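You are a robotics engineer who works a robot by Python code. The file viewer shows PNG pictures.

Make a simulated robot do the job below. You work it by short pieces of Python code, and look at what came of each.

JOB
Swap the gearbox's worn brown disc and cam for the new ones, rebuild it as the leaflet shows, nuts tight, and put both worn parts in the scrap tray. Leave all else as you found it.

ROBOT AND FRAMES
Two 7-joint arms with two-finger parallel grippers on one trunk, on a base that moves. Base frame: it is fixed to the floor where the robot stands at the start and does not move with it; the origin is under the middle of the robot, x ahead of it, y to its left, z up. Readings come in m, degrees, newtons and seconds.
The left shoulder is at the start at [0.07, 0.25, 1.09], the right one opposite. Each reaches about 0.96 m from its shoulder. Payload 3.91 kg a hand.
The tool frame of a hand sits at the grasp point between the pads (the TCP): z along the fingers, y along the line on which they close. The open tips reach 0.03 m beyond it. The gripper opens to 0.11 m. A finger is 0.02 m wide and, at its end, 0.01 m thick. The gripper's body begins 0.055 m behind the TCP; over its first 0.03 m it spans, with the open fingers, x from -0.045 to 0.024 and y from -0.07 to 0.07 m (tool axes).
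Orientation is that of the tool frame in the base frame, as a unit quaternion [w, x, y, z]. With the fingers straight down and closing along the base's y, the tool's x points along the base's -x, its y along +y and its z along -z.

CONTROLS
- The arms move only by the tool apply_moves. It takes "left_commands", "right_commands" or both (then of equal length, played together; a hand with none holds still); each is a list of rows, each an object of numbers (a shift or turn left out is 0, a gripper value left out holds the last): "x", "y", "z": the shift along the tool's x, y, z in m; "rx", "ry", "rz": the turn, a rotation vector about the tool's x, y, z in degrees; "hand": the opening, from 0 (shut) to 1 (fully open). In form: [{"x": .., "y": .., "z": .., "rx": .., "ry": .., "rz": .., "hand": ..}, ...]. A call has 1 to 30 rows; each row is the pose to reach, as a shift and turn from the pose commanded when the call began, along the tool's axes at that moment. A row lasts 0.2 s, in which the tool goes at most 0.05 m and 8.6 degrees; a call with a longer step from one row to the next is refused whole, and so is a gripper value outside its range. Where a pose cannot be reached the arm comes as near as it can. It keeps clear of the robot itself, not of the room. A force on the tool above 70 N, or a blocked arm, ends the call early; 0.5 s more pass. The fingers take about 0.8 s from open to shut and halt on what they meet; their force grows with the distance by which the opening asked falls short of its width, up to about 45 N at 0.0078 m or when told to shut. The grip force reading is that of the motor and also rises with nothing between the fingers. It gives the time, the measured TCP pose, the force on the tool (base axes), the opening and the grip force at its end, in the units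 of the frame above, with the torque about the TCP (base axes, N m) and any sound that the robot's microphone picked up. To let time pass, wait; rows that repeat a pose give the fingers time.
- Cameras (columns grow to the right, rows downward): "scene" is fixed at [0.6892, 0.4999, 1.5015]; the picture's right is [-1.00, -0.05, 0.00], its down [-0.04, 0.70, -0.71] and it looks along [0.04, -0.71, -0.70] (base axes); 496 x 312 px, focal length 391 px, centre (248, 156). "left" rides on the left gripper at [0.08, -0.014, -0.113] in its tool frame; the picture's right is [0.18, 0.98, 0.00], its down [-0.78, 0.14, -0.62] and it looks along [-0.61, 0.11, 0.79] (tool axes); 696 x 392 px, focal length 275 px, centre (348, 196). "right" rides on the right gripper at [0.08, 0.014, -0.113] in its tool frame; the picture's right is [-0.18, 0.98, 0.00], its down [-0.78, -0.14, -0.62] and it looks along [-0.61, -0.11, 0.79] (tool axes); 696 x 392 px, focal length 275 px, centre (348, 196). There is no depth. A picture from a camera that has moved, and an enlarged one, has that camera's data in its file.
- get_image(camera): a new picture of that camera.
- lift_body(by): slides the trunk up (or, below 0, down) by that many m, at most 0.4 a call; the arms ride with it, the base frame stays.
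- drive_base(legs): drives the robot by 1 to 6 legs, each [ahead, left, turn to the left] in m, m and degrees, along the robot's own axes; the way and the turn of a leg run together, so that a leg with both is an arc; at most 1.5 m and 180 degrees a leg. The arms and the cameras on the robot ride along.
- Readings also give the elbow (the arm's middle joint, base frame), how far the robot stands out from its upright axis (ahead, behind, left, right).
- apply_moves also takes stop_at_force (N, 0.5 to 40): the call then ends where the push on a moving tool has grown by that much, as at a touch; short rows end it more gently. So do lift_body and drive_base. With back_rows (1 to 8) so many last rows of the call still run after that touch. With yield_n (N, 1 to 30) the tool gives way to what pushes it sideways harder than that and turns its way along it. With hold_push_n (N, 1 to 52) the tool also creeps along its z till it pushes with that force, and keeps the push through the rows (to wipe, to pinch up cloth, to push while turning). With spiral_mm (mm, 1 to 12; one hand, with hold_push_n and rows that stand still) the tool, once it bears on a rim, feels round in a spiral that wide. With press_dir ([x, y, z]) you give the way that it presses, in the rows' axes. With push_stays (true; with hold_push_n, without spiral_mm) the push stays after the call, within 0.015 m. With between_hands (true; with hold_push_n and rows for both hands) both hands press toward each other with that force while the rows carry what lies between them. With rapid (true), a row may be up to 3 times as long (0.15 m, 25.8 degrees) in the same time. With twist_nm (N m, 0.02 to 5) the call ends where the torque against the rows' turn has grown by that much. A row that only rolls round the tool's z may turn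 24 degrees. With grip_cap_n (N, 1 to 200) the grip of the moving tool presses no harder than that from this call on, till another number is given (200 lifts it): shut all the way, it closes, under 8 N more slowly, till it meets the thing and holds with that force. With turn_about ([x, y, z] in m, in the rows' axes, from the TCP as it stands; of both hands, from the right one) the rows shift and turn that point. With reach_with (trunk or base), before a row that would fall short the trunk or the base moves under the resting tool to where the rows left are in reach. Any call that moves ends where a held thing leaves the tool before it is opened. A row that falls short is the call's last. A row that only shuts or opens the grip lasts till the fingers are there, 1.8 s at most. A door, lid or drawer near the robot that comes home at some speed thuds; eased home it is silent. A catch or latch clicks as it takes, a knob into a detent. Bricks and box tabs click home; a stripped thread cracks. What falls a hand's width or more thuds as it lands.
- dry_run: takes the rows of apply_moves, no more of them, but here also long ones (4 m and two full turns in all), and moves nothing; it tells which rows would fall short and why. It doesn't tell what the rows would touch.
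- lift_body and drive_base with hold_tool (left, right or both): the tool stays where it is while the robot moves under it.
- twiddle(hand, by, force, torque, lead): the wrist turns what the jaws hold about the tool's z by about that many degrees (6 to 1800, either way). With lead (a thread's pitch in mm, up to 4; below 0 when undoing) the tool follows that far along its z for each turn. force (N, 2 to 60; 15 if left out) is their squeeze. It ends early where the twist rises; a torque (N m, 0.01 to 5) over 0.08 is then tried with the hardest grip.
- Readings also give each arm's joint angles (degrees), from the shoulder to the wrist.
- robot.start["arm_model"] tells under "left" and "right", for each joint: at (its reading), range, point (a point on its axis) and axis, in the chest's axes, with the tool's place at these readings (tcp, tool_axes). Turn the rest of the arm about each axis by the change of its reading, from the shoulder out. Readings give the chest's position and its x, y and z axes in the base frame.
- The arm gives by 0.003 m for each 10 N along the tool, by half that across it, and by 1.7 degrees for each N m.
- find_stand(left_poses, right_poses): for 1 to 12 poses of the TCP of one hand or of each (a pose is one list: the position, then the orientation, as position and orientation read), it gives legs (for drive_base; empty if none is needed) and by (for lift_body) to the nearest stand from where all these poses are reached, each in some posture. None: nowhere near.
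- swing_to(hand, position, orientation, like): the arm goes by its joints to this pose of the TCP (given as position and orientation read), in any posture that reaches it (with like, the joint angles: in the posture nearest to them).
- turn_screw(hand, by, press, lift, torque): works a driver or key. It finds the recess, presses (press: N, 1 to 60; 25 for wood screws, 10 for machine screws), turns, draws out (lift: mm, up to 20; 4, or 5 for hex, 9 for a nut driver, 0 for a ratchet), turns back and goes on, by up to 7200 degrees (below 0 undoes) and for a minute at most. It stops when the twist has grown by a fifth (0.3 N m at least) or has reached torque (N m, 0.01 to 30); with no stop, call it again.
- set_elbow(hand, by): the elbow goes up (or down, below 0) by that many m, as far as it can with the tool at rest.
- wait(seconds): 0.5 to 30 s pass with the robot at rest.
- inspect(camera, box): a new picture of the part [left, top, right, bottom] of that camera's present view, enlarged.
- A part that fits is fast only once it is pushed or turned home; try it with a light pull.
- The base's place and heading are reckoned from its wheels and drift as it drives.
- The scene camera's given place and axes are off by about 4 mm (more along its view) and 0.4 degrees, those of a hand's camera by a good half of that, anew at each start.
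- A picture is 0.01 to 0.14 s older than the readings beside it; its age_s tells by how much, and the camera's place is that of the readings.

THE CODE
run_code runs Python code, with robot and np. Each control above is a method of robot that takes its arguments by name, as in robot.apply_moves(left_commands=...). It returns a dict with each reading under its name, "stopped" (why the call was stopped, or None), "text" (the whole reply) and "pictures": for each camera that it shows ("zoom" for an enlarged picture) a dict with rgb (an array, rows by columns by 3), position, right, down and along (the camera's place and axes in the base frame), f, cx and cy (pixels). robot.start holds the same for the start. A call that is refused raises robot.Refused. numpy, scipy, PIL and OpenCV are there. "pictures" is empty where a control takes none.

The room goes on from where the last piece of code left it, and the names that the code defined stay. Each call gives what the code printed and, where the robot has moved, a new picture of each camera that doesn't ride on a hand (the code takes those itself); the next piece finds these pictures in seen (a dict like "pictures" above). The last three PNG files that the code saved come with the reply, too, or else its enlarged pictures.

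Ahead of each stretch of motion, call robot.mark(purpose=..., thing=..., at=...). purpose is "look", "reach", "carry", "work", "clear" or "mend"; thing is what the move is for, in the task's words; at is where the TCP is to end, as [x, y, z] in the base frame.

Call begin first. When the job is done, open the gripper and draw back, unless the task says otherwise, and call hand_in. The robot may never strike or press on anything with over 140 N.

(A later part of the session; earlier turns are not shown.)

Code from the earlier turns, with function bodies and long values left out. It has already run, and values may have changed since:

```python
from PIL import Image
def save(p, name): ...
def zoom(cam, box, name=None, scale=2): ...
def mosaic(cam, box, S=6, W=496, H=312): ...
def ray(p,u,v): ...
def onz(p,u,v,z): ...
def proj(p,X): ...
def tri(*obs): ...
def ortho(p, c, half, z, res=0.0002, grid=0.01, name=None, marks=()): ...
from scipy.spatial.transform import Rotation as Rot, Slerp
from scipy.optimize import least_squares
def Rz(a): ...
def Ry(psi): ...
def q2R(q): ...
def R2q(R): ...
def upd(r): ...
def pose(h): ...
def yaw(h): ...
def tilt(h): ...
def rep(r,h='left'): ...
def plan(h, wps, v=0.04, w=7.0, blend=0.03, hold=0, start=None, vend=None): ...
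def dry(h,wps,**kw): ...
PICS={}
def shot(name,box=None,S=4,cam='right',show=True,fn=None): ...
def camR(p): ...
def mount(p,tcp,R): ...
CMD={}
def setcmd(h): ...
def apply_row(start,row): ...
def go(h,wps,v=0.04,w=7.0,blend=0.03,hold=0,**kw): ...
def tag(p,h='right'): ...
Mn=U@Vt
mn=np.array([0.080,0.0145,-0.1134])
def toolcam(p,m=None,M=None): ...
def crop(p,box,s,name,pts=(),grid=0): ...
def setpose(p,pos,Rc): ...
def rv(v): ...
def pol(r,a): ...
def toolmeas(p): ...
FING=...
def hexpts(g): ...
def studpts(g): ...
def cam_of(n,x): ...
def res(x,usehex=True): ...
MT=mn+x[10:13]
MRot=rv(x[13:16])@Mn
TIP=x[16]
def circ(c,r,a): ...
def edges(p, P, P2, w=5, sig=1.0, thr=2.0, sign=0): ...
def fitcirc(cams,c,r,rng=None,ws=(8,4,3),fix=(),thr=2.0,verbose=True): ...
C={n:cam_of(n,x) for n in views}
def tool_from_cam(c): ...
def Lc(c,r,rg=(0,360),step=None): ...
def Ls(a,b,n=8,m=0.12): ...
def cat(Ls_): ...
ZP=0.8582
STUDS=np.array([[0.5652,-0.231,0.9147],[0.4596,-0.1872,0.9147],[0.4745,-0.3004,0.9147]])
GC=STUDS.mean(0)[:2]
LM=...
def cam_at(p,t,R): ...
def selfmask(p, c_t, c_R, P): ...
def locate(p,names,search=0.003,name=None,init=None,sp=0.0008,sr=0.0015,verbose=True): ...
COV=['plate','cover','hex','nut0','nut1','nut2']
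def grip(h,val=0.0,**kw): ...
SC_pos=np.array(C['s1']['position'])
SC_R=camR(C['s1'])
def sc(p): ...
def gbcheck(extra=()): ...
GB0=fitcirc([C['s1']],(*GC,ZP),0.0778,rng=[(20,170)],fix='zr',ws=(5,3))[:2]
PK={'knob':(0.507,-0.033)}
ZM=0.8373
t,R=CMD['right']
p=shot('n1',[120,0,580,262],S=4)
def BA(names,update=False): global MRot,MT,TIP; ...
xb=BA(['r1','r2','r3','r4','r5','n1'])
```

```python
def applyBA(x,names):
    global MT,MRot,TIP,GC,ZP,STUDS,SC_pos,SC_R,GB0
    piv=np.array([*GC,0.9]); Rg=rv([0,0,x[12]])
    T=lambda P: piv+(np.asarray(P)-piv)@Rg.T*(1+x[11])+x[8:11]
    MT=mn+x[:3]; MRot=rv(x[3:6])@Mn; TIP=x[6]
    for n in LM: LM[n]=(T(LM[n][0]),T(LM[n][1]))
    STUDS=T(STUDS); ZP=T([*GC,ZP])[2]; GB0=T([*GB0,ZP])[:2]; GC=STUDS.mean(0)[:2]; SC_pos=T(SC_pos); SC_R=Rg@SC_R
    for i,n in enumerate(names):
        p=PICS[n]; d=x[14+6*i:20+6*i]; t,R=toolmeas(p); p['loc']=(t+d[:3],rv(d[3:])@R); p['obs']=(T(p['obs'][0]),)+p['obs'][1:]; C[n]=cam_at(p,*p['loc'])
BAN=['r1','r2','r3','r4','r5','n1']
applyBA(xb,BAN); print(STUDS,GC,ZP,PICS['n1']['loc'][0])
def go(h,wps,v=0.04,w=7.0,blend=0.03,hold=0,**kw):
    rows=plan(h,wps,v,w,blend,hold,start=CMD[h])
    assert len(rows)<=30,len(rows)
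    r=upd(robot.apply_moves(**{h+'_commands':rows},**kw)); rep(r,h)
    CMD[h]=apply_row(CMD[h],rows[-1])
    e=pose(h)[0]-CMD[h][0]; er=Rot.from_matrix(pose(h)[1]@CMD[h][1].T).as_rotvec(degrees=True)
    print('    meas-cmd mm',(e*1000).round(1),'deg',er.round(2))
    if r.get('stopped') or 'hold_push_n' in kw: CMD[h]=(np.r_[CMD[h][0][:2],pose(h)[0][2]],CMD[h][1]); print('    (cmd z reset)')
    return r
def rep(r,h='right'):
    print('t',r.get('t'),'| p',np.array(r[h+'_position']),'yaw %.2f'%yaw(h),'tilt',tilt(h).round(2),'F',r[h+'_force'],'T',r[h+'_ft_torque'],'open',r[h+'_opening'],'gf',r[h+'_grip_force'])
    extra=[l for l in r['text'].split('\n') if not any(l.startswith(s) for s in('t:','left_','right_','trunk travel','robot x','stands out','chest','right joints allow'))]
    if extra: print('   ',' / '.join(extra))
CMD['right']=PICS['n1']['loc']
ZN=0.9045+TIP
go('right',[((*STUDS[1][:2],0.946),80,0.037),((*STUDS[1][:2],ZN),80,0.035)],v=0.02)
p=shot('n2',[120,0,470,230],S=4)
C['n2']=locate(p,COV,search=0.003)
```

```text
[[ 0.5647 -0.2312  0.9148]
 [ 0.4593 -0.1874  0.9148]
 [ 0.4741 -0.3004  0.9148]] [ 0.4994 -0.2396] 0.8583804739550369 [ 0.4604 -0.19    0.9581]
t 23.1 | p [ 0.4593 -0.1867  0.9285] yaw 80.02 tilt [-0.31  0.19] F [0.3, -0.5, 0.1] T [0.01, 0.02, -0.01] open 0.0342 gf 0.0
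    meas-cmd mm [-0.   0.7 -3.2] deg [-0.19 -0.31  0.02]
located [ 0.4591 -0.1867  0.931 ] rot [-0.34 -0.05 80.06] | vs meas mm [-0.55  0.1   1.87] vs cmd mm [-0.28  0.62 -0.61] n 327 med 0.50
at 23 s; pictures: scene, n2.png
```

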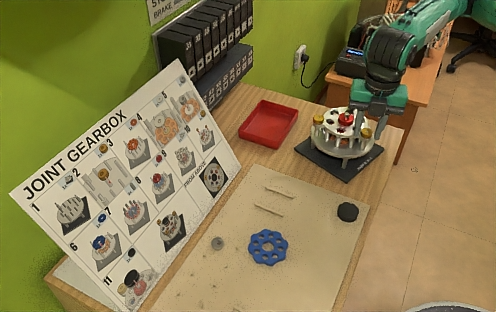

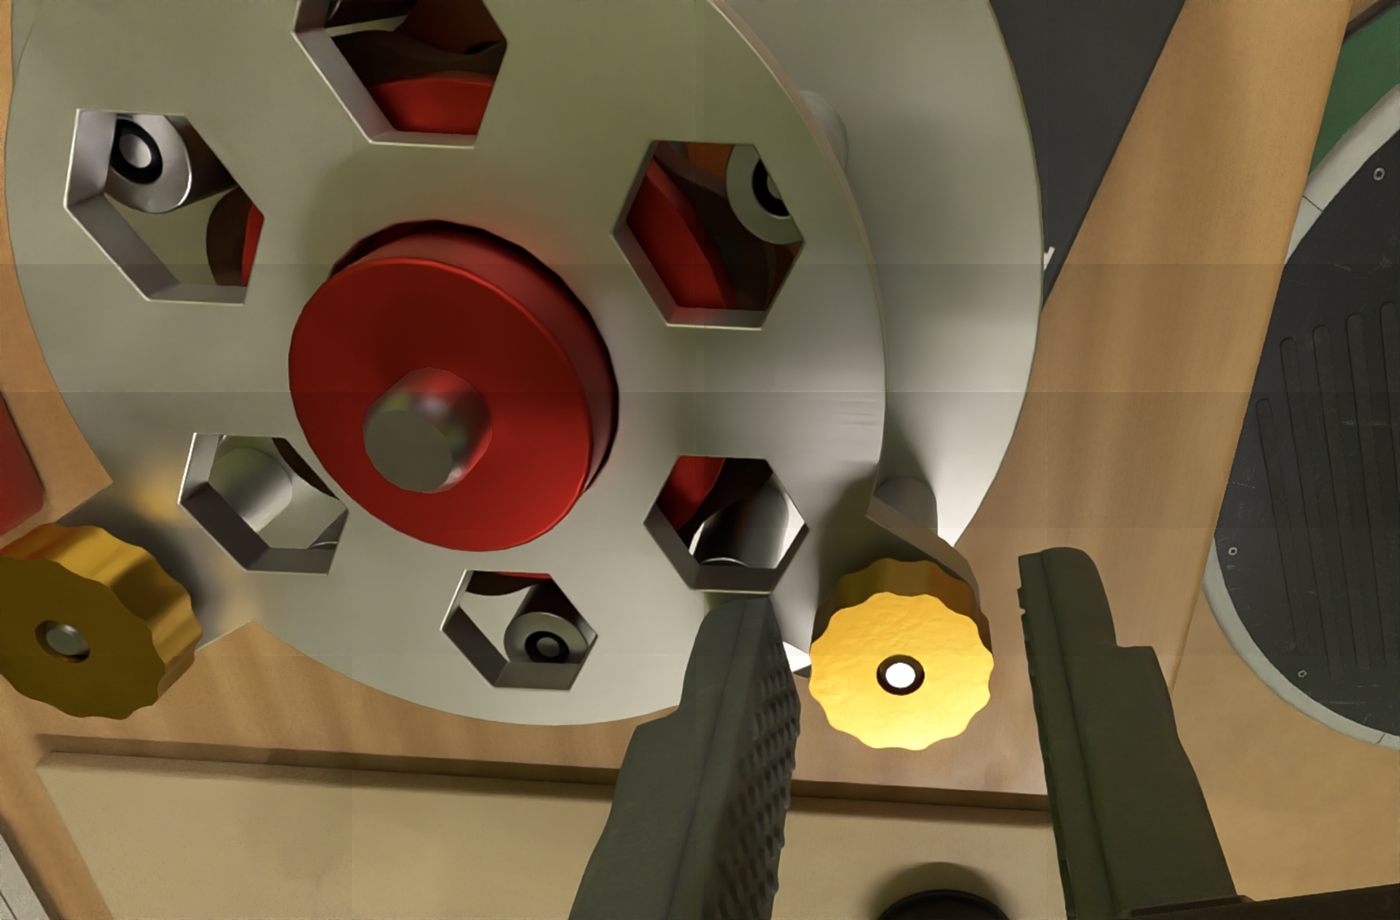

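```python
t,R=PICS['n2']['loc']; CMD['right']=(t,CMD['right'][1])
go('right',[((*STUDS[1][:2],ZN),80,0.031)],grip_cap_n=200)
robot.mark(purpose='work',thing='undo the first nut',at=[*STUDS[1][:2],ZN+0.004])
r=upd(robot.twiddle(hand='right',by=-360,force=35,torque=1.5,lead=-1.0)); print(r['text'])
p=shot('n3',[120,0,580,262],S=4)
C['n3']=locate(p,['plate','cover','hex'],search=0.003)
```

```text
t 23.7 | p [ 0.4592 -0.1869  0.9288] yaw 80.02 tilt [-0.15  0.18] F [0.6, 0.8, -0.7] T [0.01, 0.01, -0.01] open 0.0304 gf 0.1
    meas-cmd mm [-0.1  0.5 -2.9] deg [-0.18 -0.15  0.02]
t: 56.0
left_position: [0.4725, 0.4423, 1.0807]
left_orientation: [0.001, 0.003, 1.0, -0.001]
left_force: [-0.4, -0.4, -1.3]
left_mean force: [-0.05, 0.1, -0.11]
left_ft_torque: [-0.01, 0.0, -0.02]
left_opening: 0.1101
left_grip_force: 0.1
left_joint angles: [95.2, 65.0, -76.2, 133.2, 104.3, -101.6, 70.0]
left_elbow: [0.3319, 0.7736, 1.1914]
right_position: [0.46, -0.1866, 0.9326]
right_orientation: [0.001, -0.642, 0.766, -0.001]
right_force: [-0.3, -0.5, -0.2]
right_mean force: [0.17, 0.11, -0.16]
right_ft_torque: [0.01, 0.04, -0.01]
right_opening: 0.0382
right_grip_force: 0.1
right_joint angles: [41.4, 77.9, -46.3, 134.2, 80.3, -93.1, -28.0]
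right_elbow: [0.2128, -0.4637, 1.1079]
trunk travel left (down, up): [-0.605, 0.335]
robot x, y, heading: [0.0693, 0.1742, -0.1]
stands out: [0.45, 0.29, 0.676, 0.717]
chest position: [0.0739, 0.1729, 1.1706]
chest axes: [[1.0, -0.0051, -0.0026], [0.0051, 1.0, 0.0003], [0.0026, -0.0003, 1.0]]
fingers rolled: -360.0
strokes: 4
located [ 0.4593 -0.1872  0.9318] rot [-0.1  -0.01 79.99] | vs meas mm [-0.35 -0.43 -0.4 ] vs cmd mm [0.02 0.11 0.2 ] n 286 med 0.45
at 56 s; pictures: scene, n3.png
```

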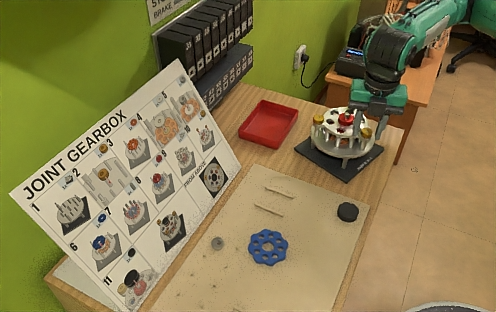

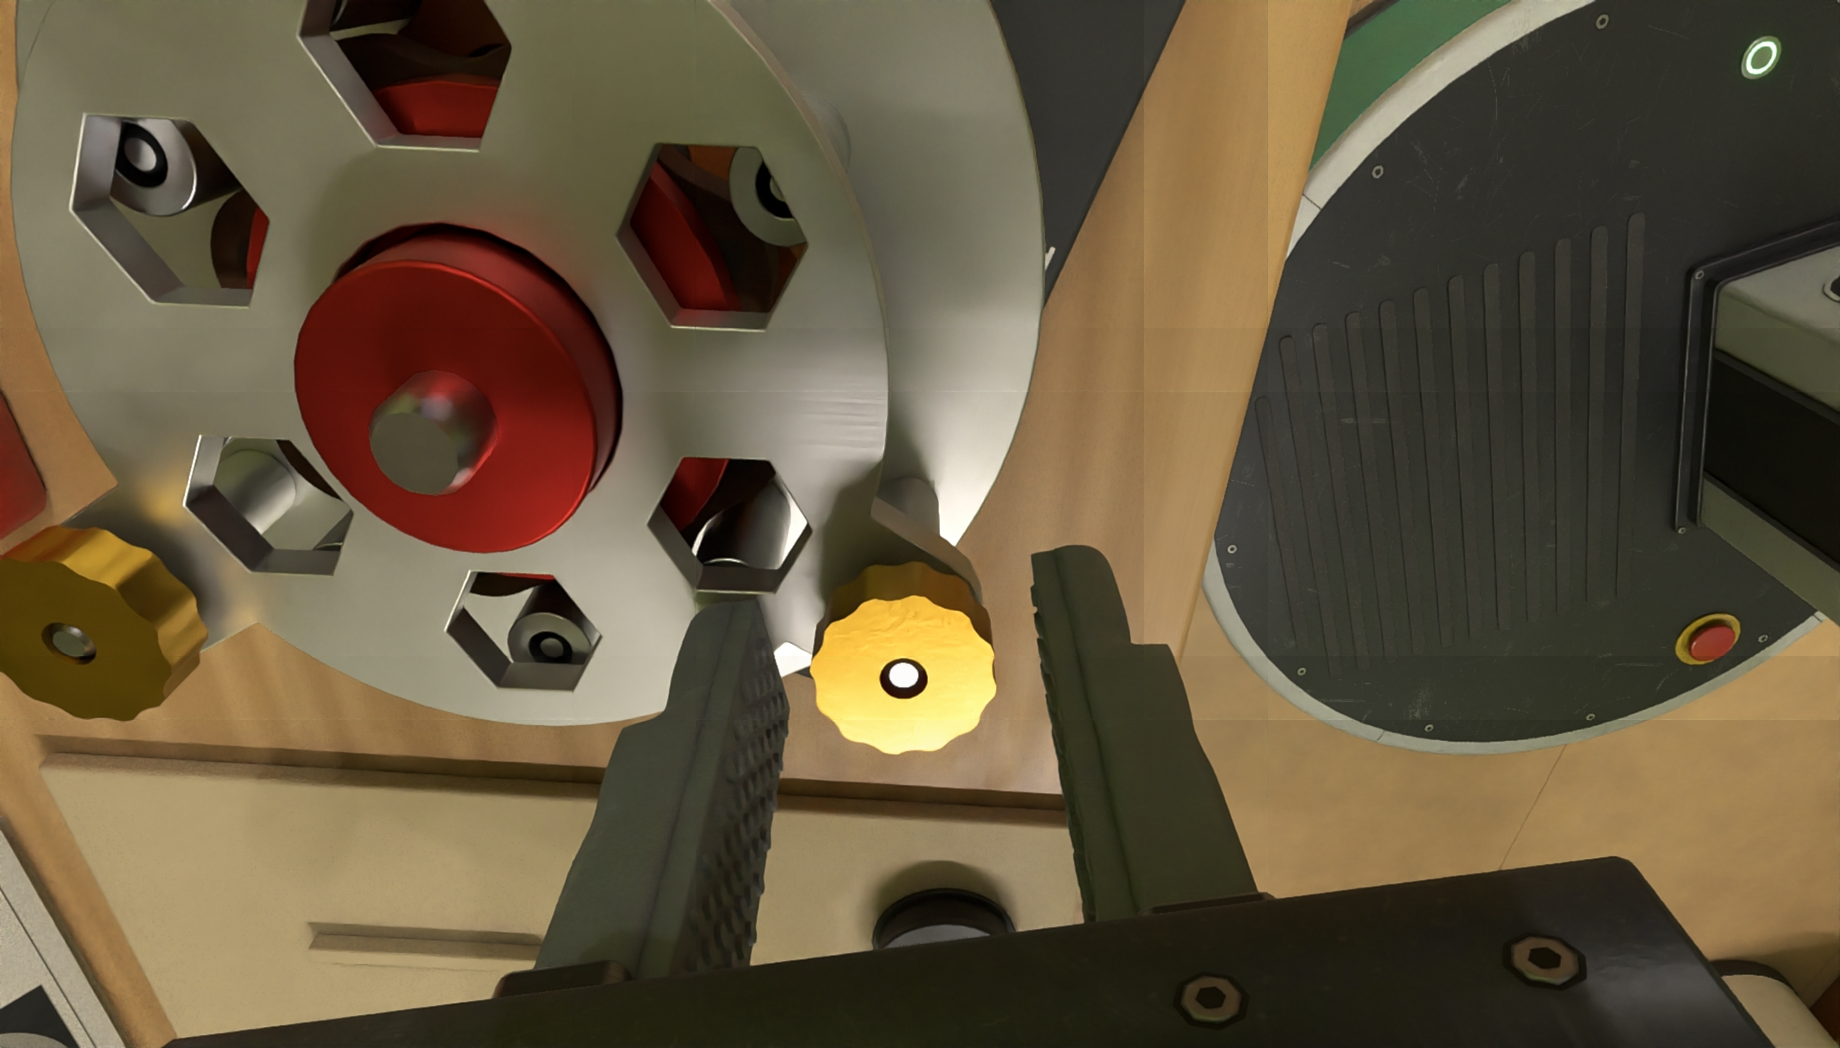

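```python
for n in('n2','n3'):
    fitcirc([C[n]],STUDS[1]+[0,0,0.0008*(n=='n3')],0.0033,fix='xy',ws=(5,3))
    fitcirc([C[n]],STUDS[1]+[0,0,0.0008*(n=='n3')],0.0033,fix='y',ws=(5,3))
Z=sc(zoom('scene',[345,115,395,147],'s.png'))
im=np.hstack([crop(PICS[n],(780,530,1030,780),3,None) for n in('n2','n3')]); Image.fromarray(im).save('a.png')
```

```text
circle [ 0.4593 -0.1873  0.9149  0.0033] n 120 med px 0.24
circle [ 0.4594 -0.1873  0.9149  0.0033] n 120 med px 0.03
circle [ 0.4593 -0.1873  0.9161  0.0033] n 120 med px 0.05
circle [ 0.4593 -0.1873  0.9161  0.0033] n 120 med px 0.06
at 56 s; pictures: s.png, a.png
```

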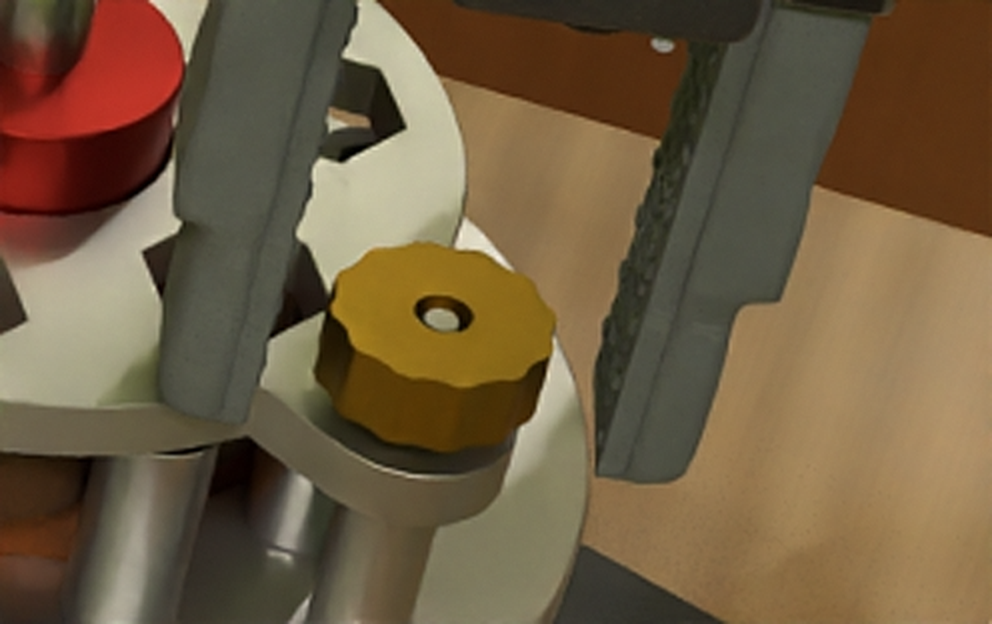

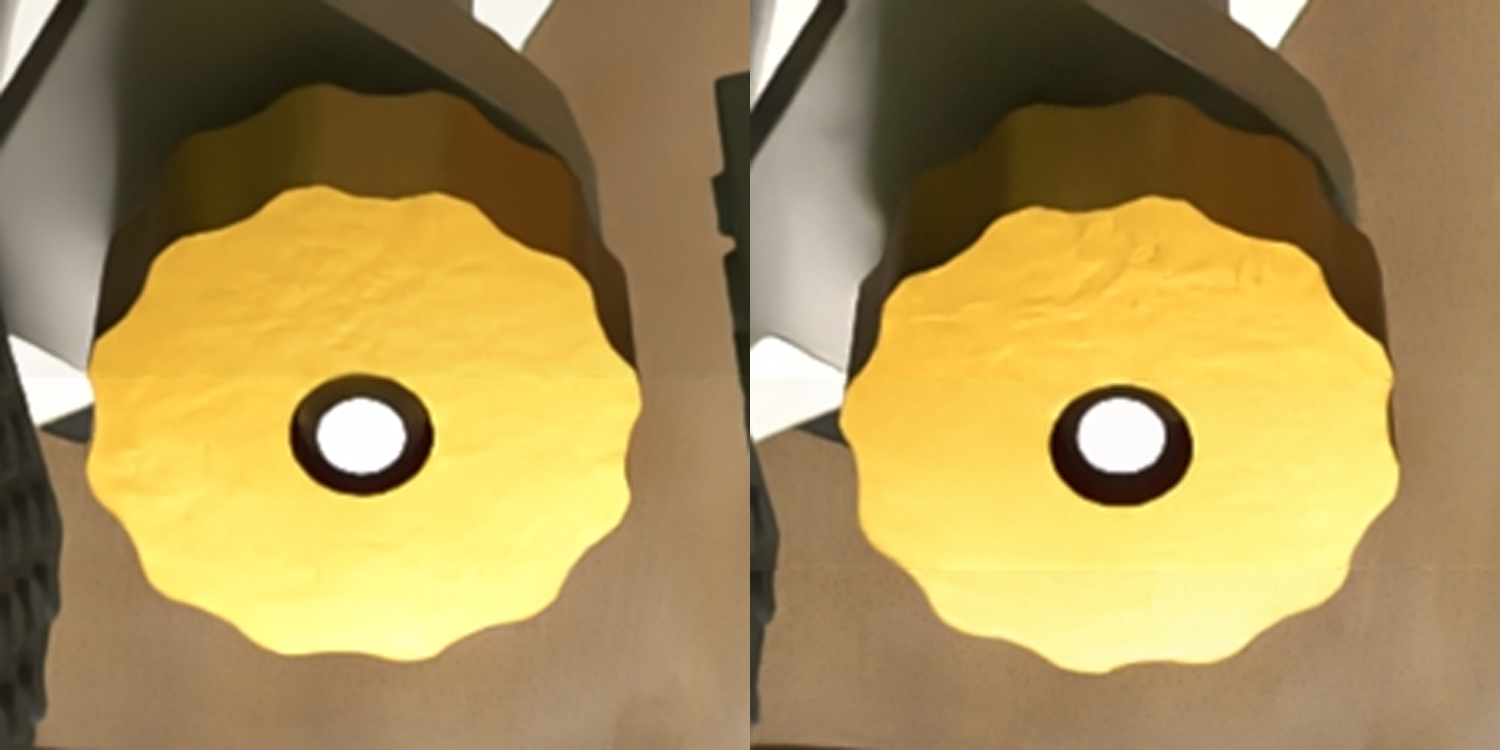

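```python
def twid(**kw):
    r=upd(robot.twiddle(hand='right',**kw)); rep(r); return r
r=twid(by=-1800,force=20,torque=1.0,lead=-1.25)
p=shot('n4',[120,0,470,230],S=4)
C['n4']=locate(p,['plate','cover','hex'],search=0.003)
Z=sc(zoom('scene',[345,108,395,147],'s.png'))
```

```text
t 127.4 | p [ 0.4583 -0.1874  0.9349] yaw -159.72 tilt [ 0.62 -0.24] F [0.2, 0.2, 0.1] T [-0.02, -0.01, 0.03] open 0.0374 gf 0.2
    fingers rolled: -1020.0 / strokes: 7
located [ 0.4593 -0.1869  0.9349] rot [  -0.77    0.57 -159.75] | vs meas mm [ 0.44 -0.11 -0.45] vs cmd mm [-0.    0.43  3.26] n 178 med 0.50
at 127 s; pictures: scene, n4.png, s.png
```

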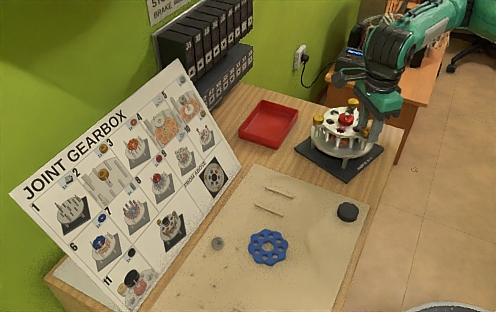

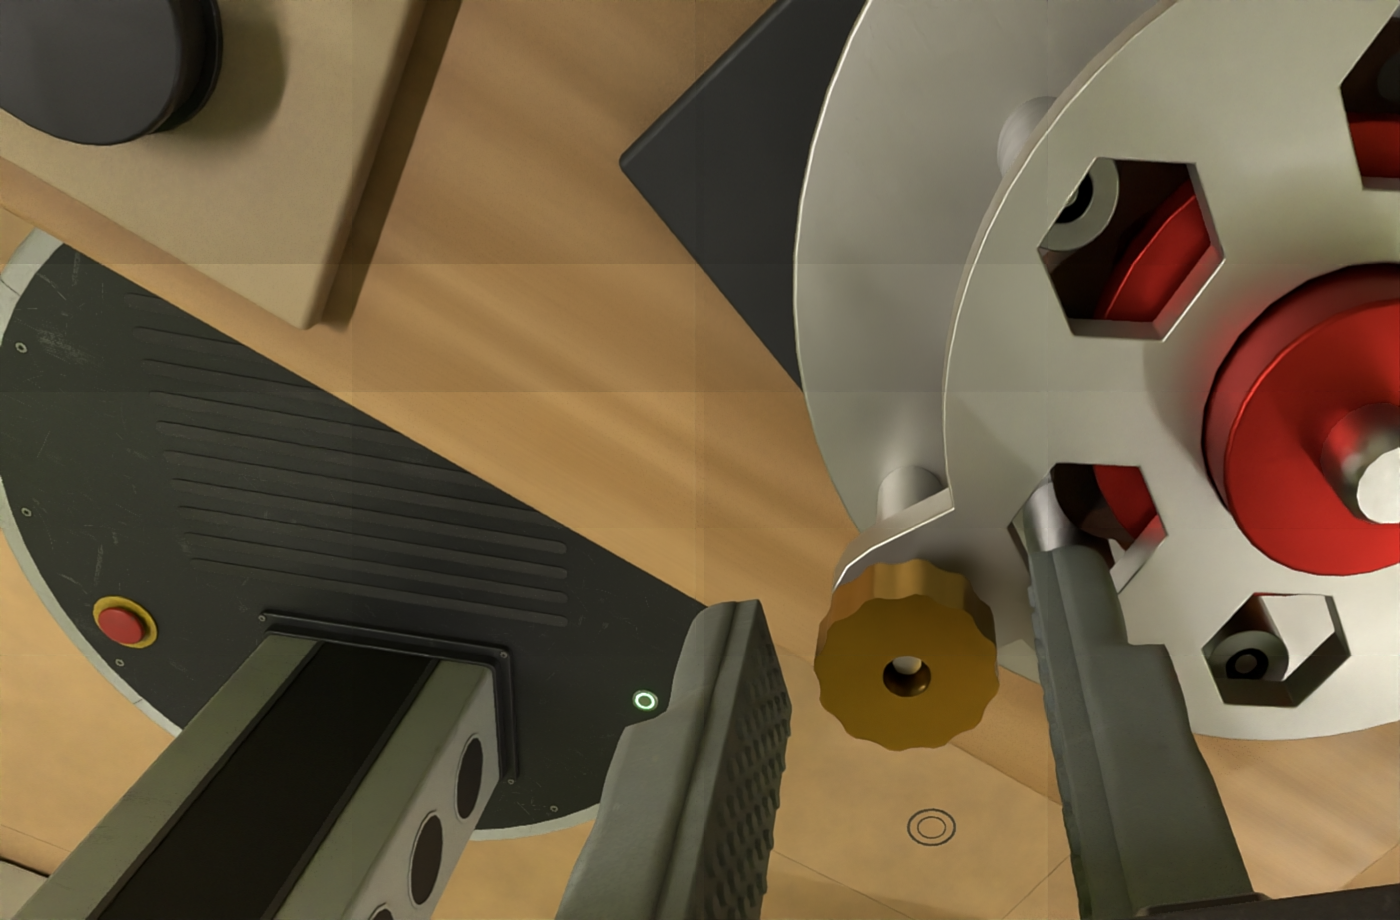

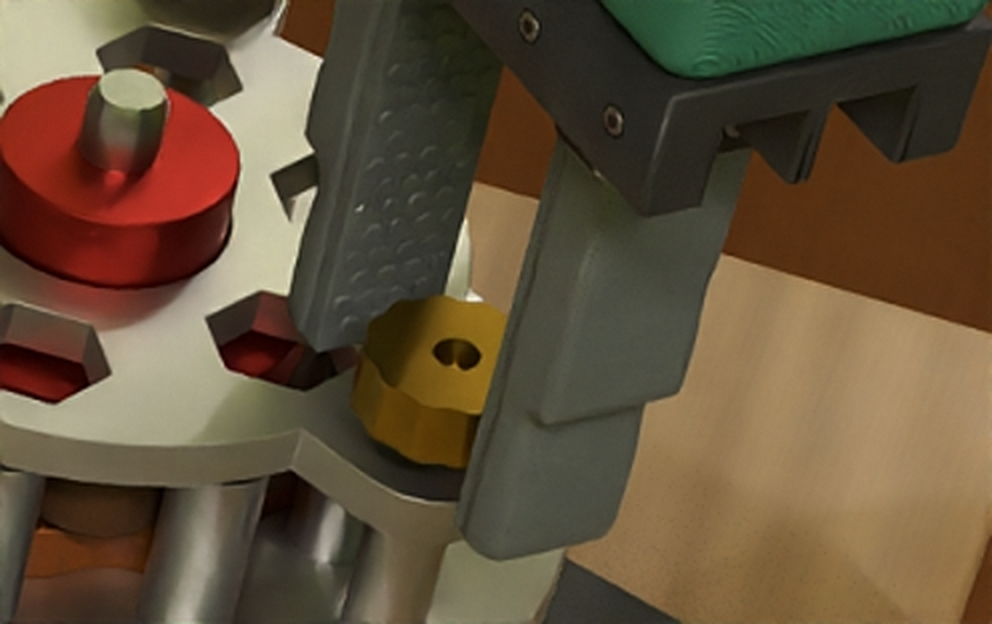

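```python
print(r['text'][-400:])
for z in(0.003,0.004,0.005): fitcirc([C['n4']],STUDS[1]+[0,0,z],0.0033,fix='xy',ws=(4,3))
BAN+=['n2','n3','n4']
xb=BA(BAN)
```

```text
0.2
right_joint angles: [35.5, 76.4, -38.8, 133.9, 80.8, -95.8, -148.8]
right_elbow: [0.211, -0.4634, 1.0961]
trunk travel left (down, up): [-0.605, 0.335]
robot x, y, heading: [0.0693, 0.1742, -0.1]
stands out: [0.496, 0.29, 0.676, 0.716]
chest position: [0.0739, 0.1729, 1.1706]
chest axes: [[1.0, -0.0051, -0.0026], [0.0051, 1.0, 0.0003], [0.0026, -0.0003, 1.0]]
fingers rolled: -1020.0
strokes: 7
circle [ 0.4593 -0.1873  0.9186  0.0034] n 114 med px 0.31
circle [ 0.4593 -0.1873  0.9186  0.0034] n 110 med px 0.24
circle [ 0.4593 -0.1873  0.9186  0.0034] n 110 med px 0.27
mount mm [0.1131 1.313  0.1845] +- [0.2417 0.206  1.667 ] (was [0.0513 1.237  0.3199] )
rot mrad [ 0.413   3.8525 -1.7603] +- [0.5846 0.6331 2.0237] (was [ 0.5735  3.6615 -2.2714] )
tip 0.02720389855041314 0.0016925166957911754 hw 0.009794435148325703 open 0.0005103686113945047 
gearbox shift mm [-0.0272  0.0425  0.0195] +- [0.2312 0.1915 1.7194] scale -0.00013346909126477568 0.0026133998941732634 yaw -0.029433897191425886
[[-0.24 -0.39 -0.71 -0.88 -0.15  0.16]
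 [ 0.77 -0.15  0.1   0.07 -0.21  0.09]
 [-0.44 -0.15 -0.35 -0.27  0.37 -0.35]
 [-0.11  0.25 -0.24  0.11  0.35  0.14]
 [ 0.72  0.4  -0.45  0.39 -0.19 -0.23]
 [-0.29  0.08  1.    0.26  0.14  0.29]
 [-0.44  0.26  1.69 -0.3  -0.19  0.08]
 [-0.3  -0.28 -0.53  0.08  0.75 -0.13]
 [ 0.33 -0.03 -0.51  0.04  0.06 -0.02]]
at 127 s; pictures: none, as the robot has not moved
```

```python
applyBA(xb,BAN)
r=twid(by=-1800,force=20,torque=1.0,lead=-1.0)
p=shot('n5',[170,0,530,230],S=4)
C['n5']=locate(p,['plate','cover','hex'],search=0.003)
Z=sc(zoom('scene',[345,108,395,147],'s.png'))
```

```text
t 143.6 | p [ 0.4594 -0.187   0.9394] yaw -159.61 tilt [ 0.31 -0.41] F [0.4, 0.2, -0.6] T [-0.01, 0.0, 0.01] open 0.0235 gf 17.5
    fingers rolled: -180.0 / strokes: 2 / stopped: it has come off its thread and is still held
located [ 0.4606 -0.1877  0.9398] rot [  -0.32    0.68 -159.61] | vs meas mm [ 0.33  0.   -0.17] vs cmd mm [ 1.29 -0.36  8.13] n 263 med 0.50
at 144 s; pictures: scene, n5.png, s.png
```

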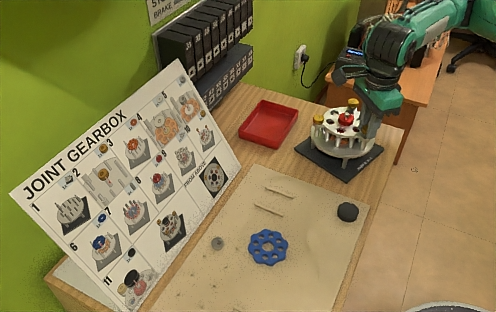

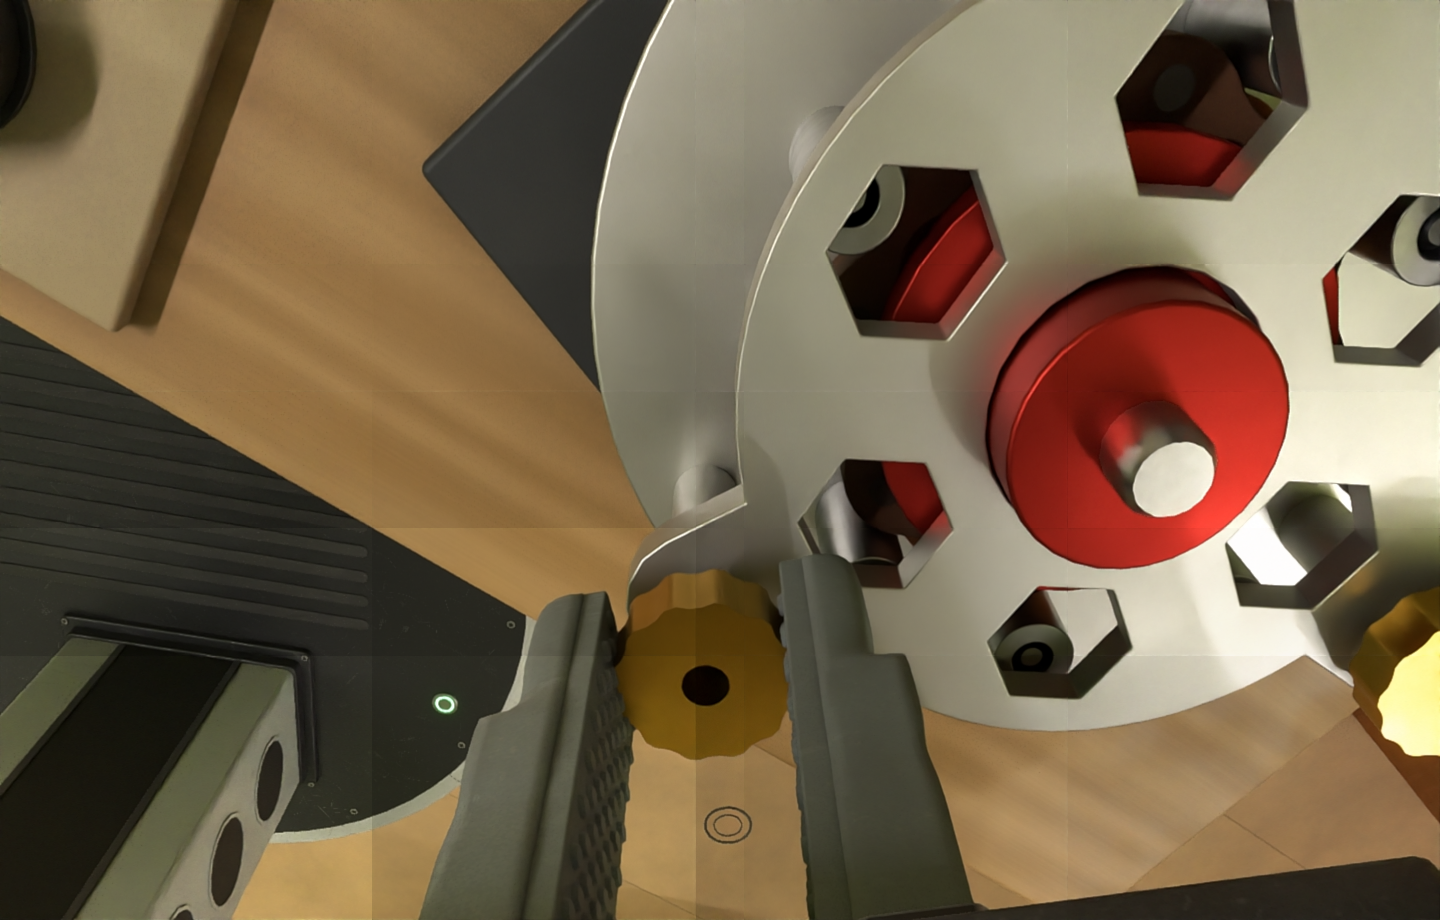

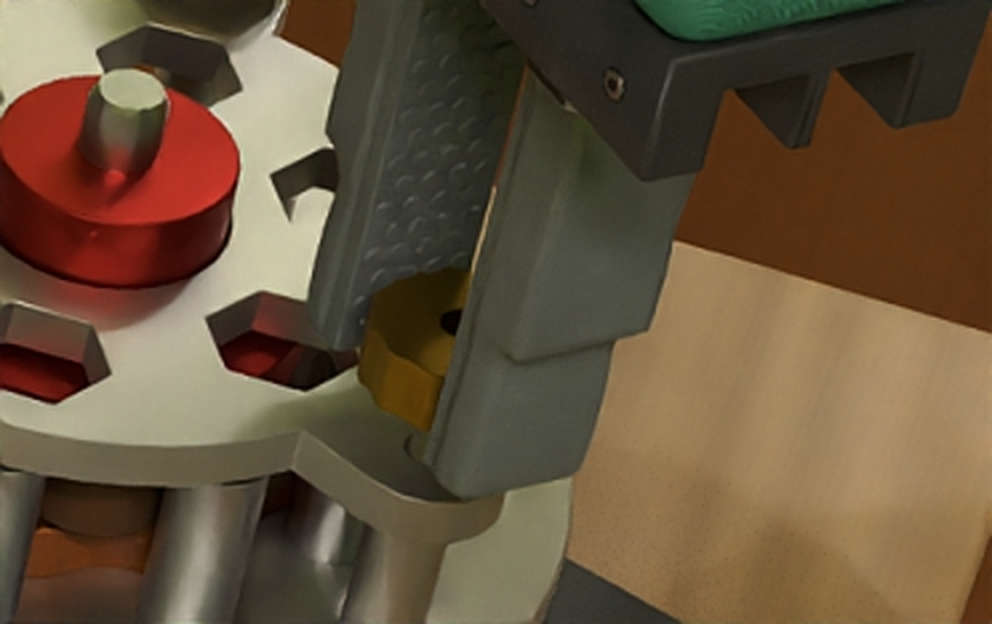

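```python
CMD['right']=PICS['n5']['loc']; t,R=CMD['right']
PK['n1']=(0.565,-0.068)
robot.mark(purpose='carry',thing='first nut, to the mat',at=[*PK['n1'],ZM])
go('right',[((t[0],t[1],0.965),200),((0.50,-0.14,0.975),150),((*PK['n1'],0.92),90),((*PK['n1'],0.848),90)],blend=0.02,w=8)
Z=sc(zoom('scene',[295,165,377,217],'s.png'))
p=shot('m1',[230,60,470,230],S=4)
```

```text
t 147.7 | p [ 0.5637 -0.0668  0.8491] yaw 90.16 tilt [-0.16 -0.  ] F [-0.3, -0.6, -0.1] T [0.0, 0.04, 0.02] open 0.0231 gf 42.8
    meas-cmd mm [-1.3  1.2  1.1] deg [-0.   -0.16  0.16]
at 148 s; pictures: scene, s.png, m1.png
```

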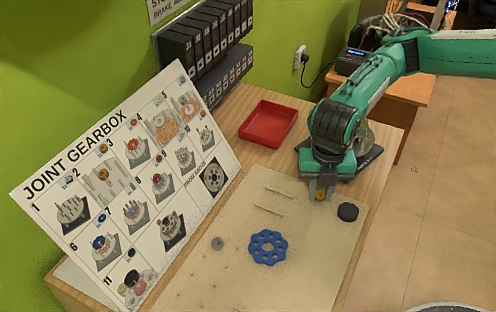

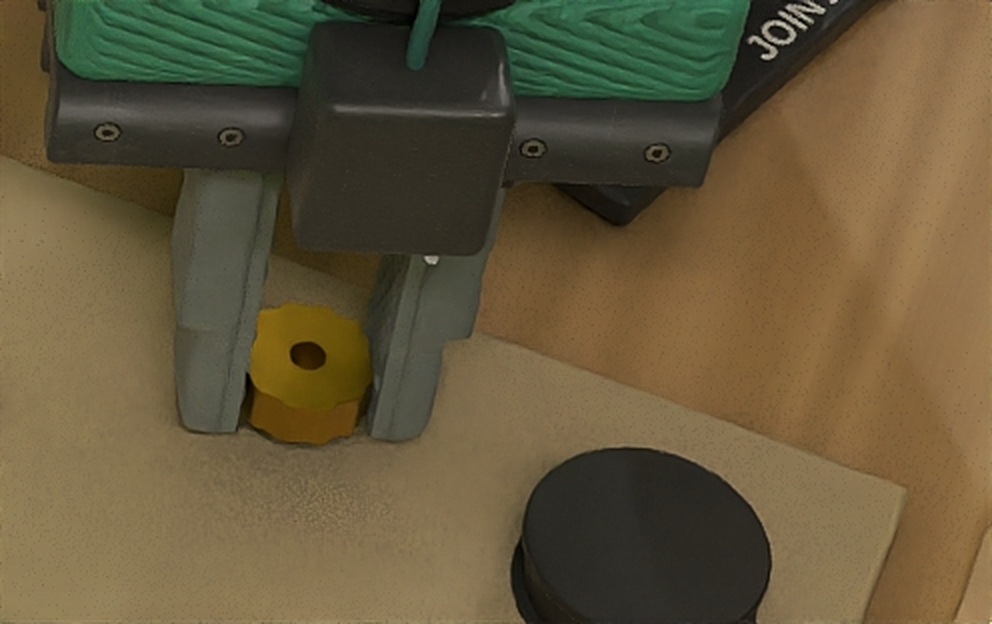

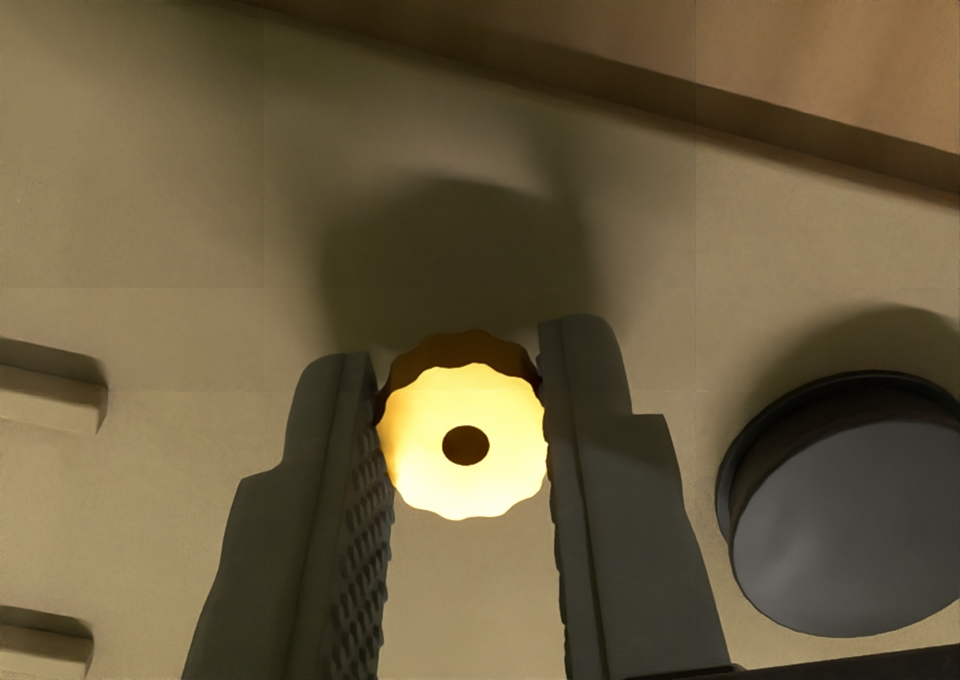

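```python
go('right',[((*PK['n1'],0.834),90)],v=0.002,stop_at_force=3)
p=shot('m1b',[230,60,470,230],S=4,show=False)
robot.mark(purpose='clear',thing='first nut',at=[*PK['n1'],0.87])
grip('right',0.036)
robot.mark(purpose='reach',thing='second nut',at=[*STUDS[0][:2],ZN])
go('right',[((*PK['n1'],0.90),90,0.036),((0.565,-0.13,0.975),60,0.036),((*STUDS[0][:2],0.972),40,0.036),((*STUDS[0][:2],0.95),40,0.036)],blend=0.03)
p=shot('n6',[120,0,580,262],S=4)
C['n6']=locate(p,['plate','cover','hex','nut0','nut2'],search=0.004)
```

```text
t 150.1 | p [ 0.5645 -0.0675  0.839 ] yaw 90.16 tilt [-0.  0.] F [-0.1, 0.8, 0.3] T [-0.03, -0.02, -0.02] open 0.0231 gf 43.0
    stopped in row 9 (right hand): the force on the tool changed by as much as was asked; the commanded pose now lies on the row's line, as far along as the tool got
    meas-cmd mm [-0.5  0.5  5. ] deg [-0.   -0.    0.16]
    (cmd z reset)
t 150.7 | p [ 0.5644 -0.0674  0.8392] yaw 90.16 tilt [-0.  0.] F [-0.3, -1.0, 0.2] T [-0.02, -0.01, 0.0] open 0.0359 gf 0.0
t 153.3 | p [ 0.566  -0.2322  0.9497] yaw 40.24 tilt [0.47 0.05] F [-0.5, -0.3, -1.1] T [0.0, -0.02, 0.0] open 0.0359 gf 0.0
    meas-cmd mm [ 1.3 -1.  -0.3] deg [-0.05  0.47  0.24]
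located [ 0.5657 -0.2312  0.9518] rot [ 0.1   0.43 40.22] | vs meas mm [-0.73  0.3   1.72] vs cmd mm [ 0.95 -0.06  1.77] n 302 med 0.73
at 153 s; pictures: scene, n6.png
```

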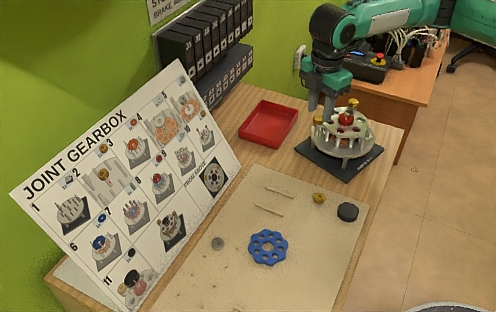

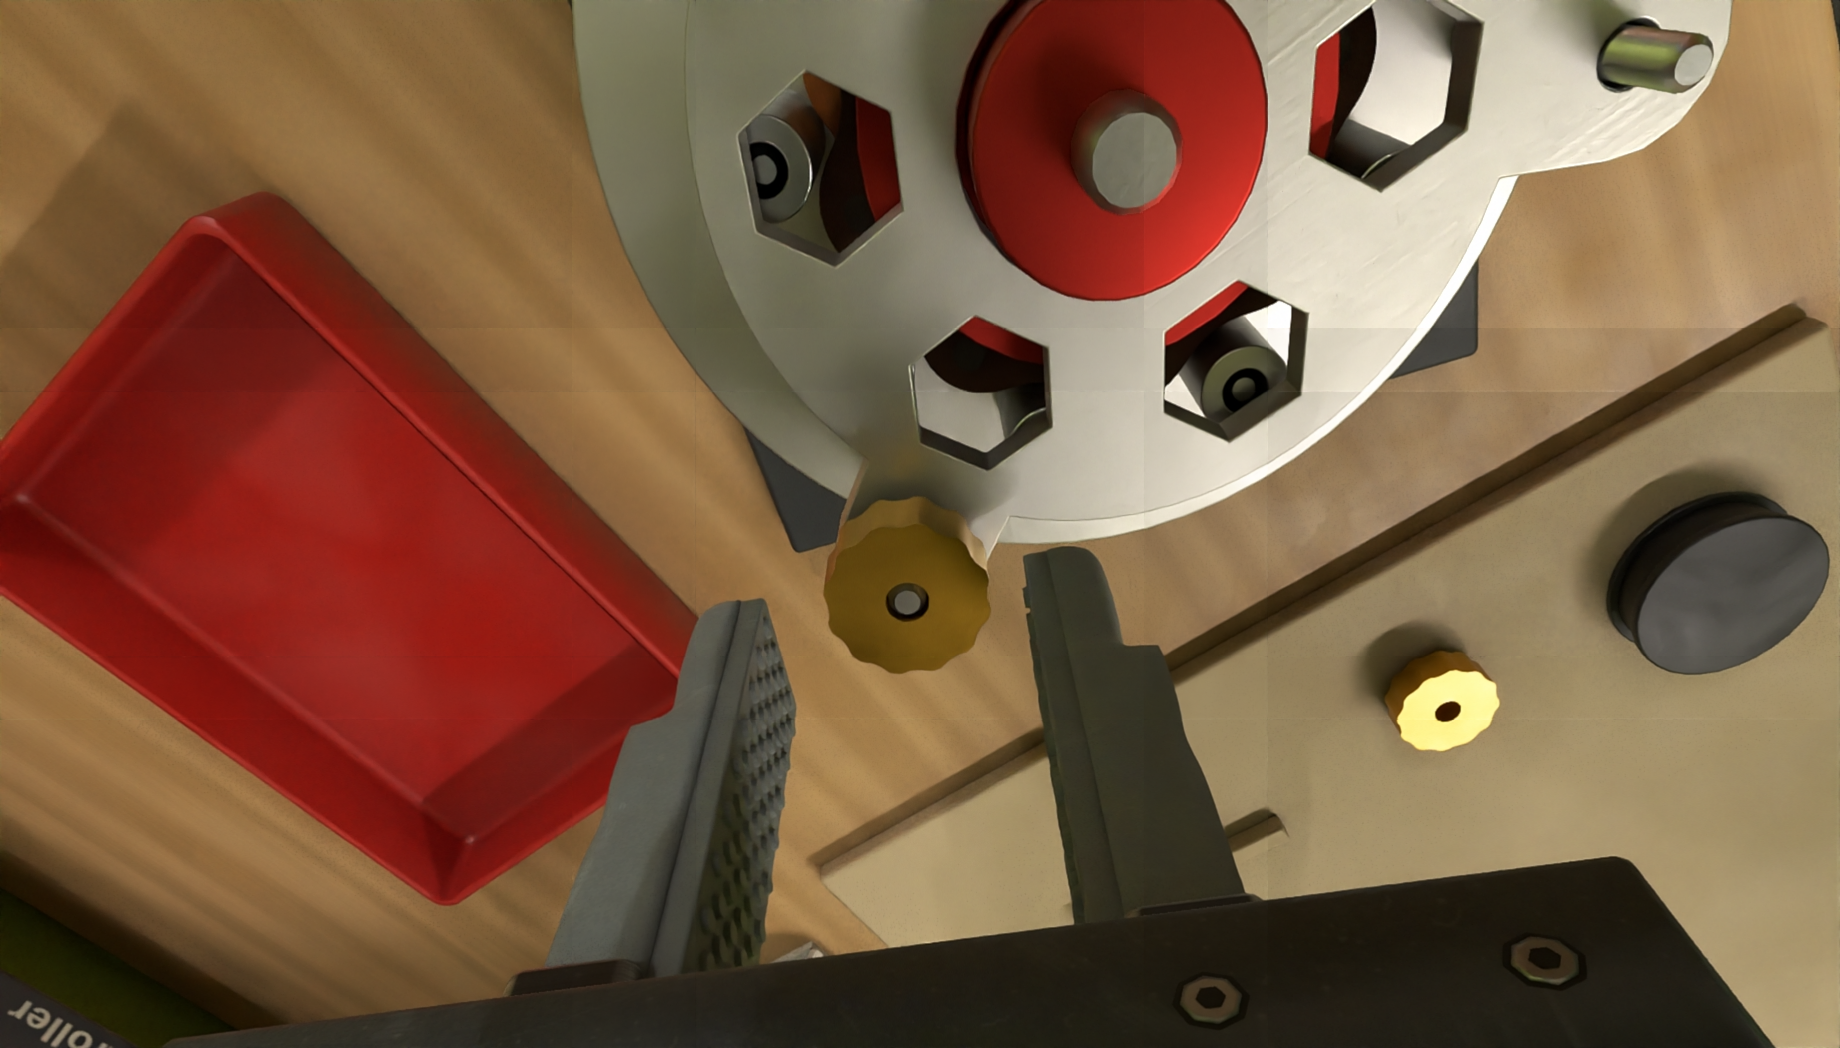

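```python
def sync(p,a=0.9,b=0.6):
    t,R=p['loc']; t0,R_=CMD['right']
    CMD['right']=(t0+a*(t-t0), rv(b*Rot.from_matrix(R@R_.T).as_rotvec())@R_)
sync(p)
go('right',[((*STUDS[0][:2],0.942),40,0.035),((*STUDS[0][:2],ZN),40,0.033)],v=0.02)
p=shot('n7',[170,0,530,230],S=4,show=False)
C['n7']=locate(p,['plate','cover','hex','nut0','nut2'],search=0.002)
e=p['loc'][0]-[*STUDS[0][:2],ZN]
if np.abs(e[:2]).max()<0.0008 and abs(e[2])<0.0012:
    robot.mark(purpose='work',thing='undo the second nut',at=[*STUDS[0][:2],ZN+0.008])
    r=twid(by=-1800,force=25,torque=1.5,lead=-1.0)
    p=shot('n8',[170,0,530,230],S=4)
    C['n8']=locate(p,['plate','cover','hex'],search=0.003)
```

```text
t 154.5 | p [ 0.5648 -0.2309  0.9301] yaw 39.99 tilt [-0.03 -0.25] F [-0.5, -0.1, 2.9] T [0.06, 0.1, -0.04] open 0.0332 gf 0.7
    meas-cmd mm [ 0.1  0.3 -1.6] deg [ 0.25 -0.03 -0.01]
located [ 0.5642 -0.2303  0.93  ] rot [ 0.07 -0.14 39.95] | vs meas mm [-0.87  0.54 -0.64] vs cmd mm [-0.47  0.84 -1.69] n 234 med 0.61
at 155 s; pictures: scene, 293_zoom.png, 294_zoom.png, 295_zoom.png
```

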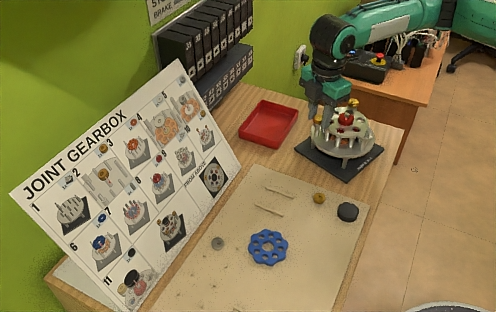

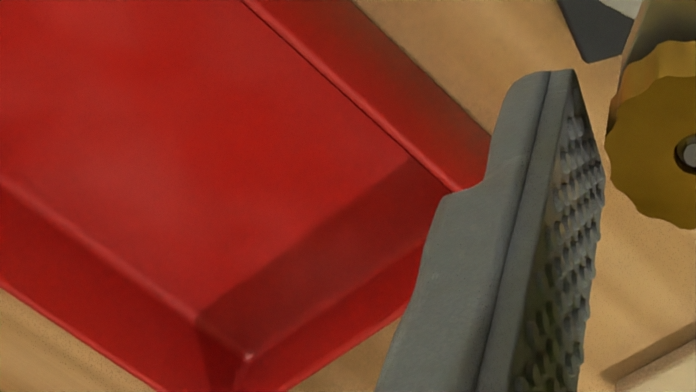

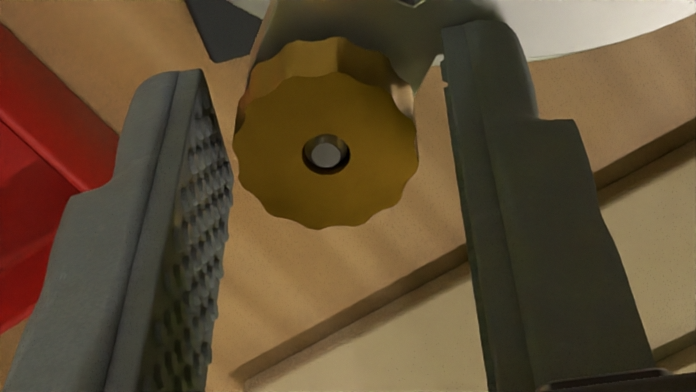

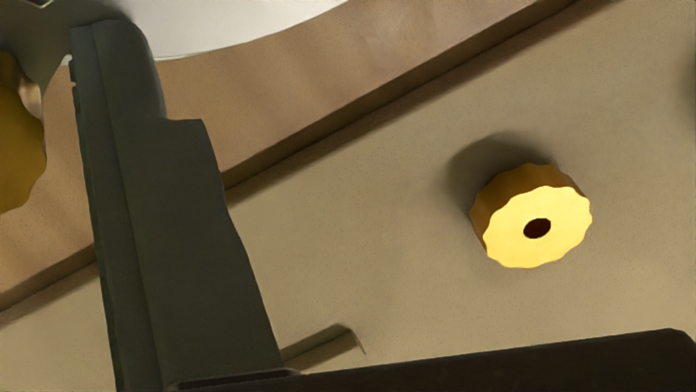

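```python
TIPC=0.0295; ZN=0.9327
t,R=p['loc']; CMD['right']=(np.r_[0.5643,-0.2305,0.9294],CMD['right'][1])
go('right',[((*STUDS[0][:2],ZN),40,0.031)])
robot.mark(purpose='work',thing='undo the second nut',at=[*STUDS[0][:2],ZN+0.008])
r=twid(by=-1800,force=25,torque=1.5,lead=-1.0)
p=shot('n8',[170,0,530,230],S=4)
C['n8']=locate(p,['plate','cover','hex'],search=0.003)
```

```text
t 155.3 | p [ 0.5644 -0.232   0.9325] yaw 40.13 tilt [ 0.12 -0.32] F [0.8, 0.2, 0.5] T [0.02, 0.05, 0.01] open 0.0307 gf 0.2
    meas-cmd mm [-0.3 -0.8 -0.2] deg [0.32 0.12 0.13]
t 226.0 | p [ 0.565  -0.2327  0.9368] yaw -170.48 tilt [ 0.18 -0.79] F [-0.3, 0.2, -0.1] T [-0.04, 0.0, -0.03] open 0.0392 gf 0.0
    fingers rolled: -1050.0 / strokes: 7
located [ 0.5655 -0.232   0.9362] rot [  -0.15    1.11 -170.49] | vs meas mm [ 0.84  0.71 -0.1 ] vs cmd mm [ 0.8  -0.85  3.51] n 109 med 0.34
at 226 s; pictures: scene, n8.png
```

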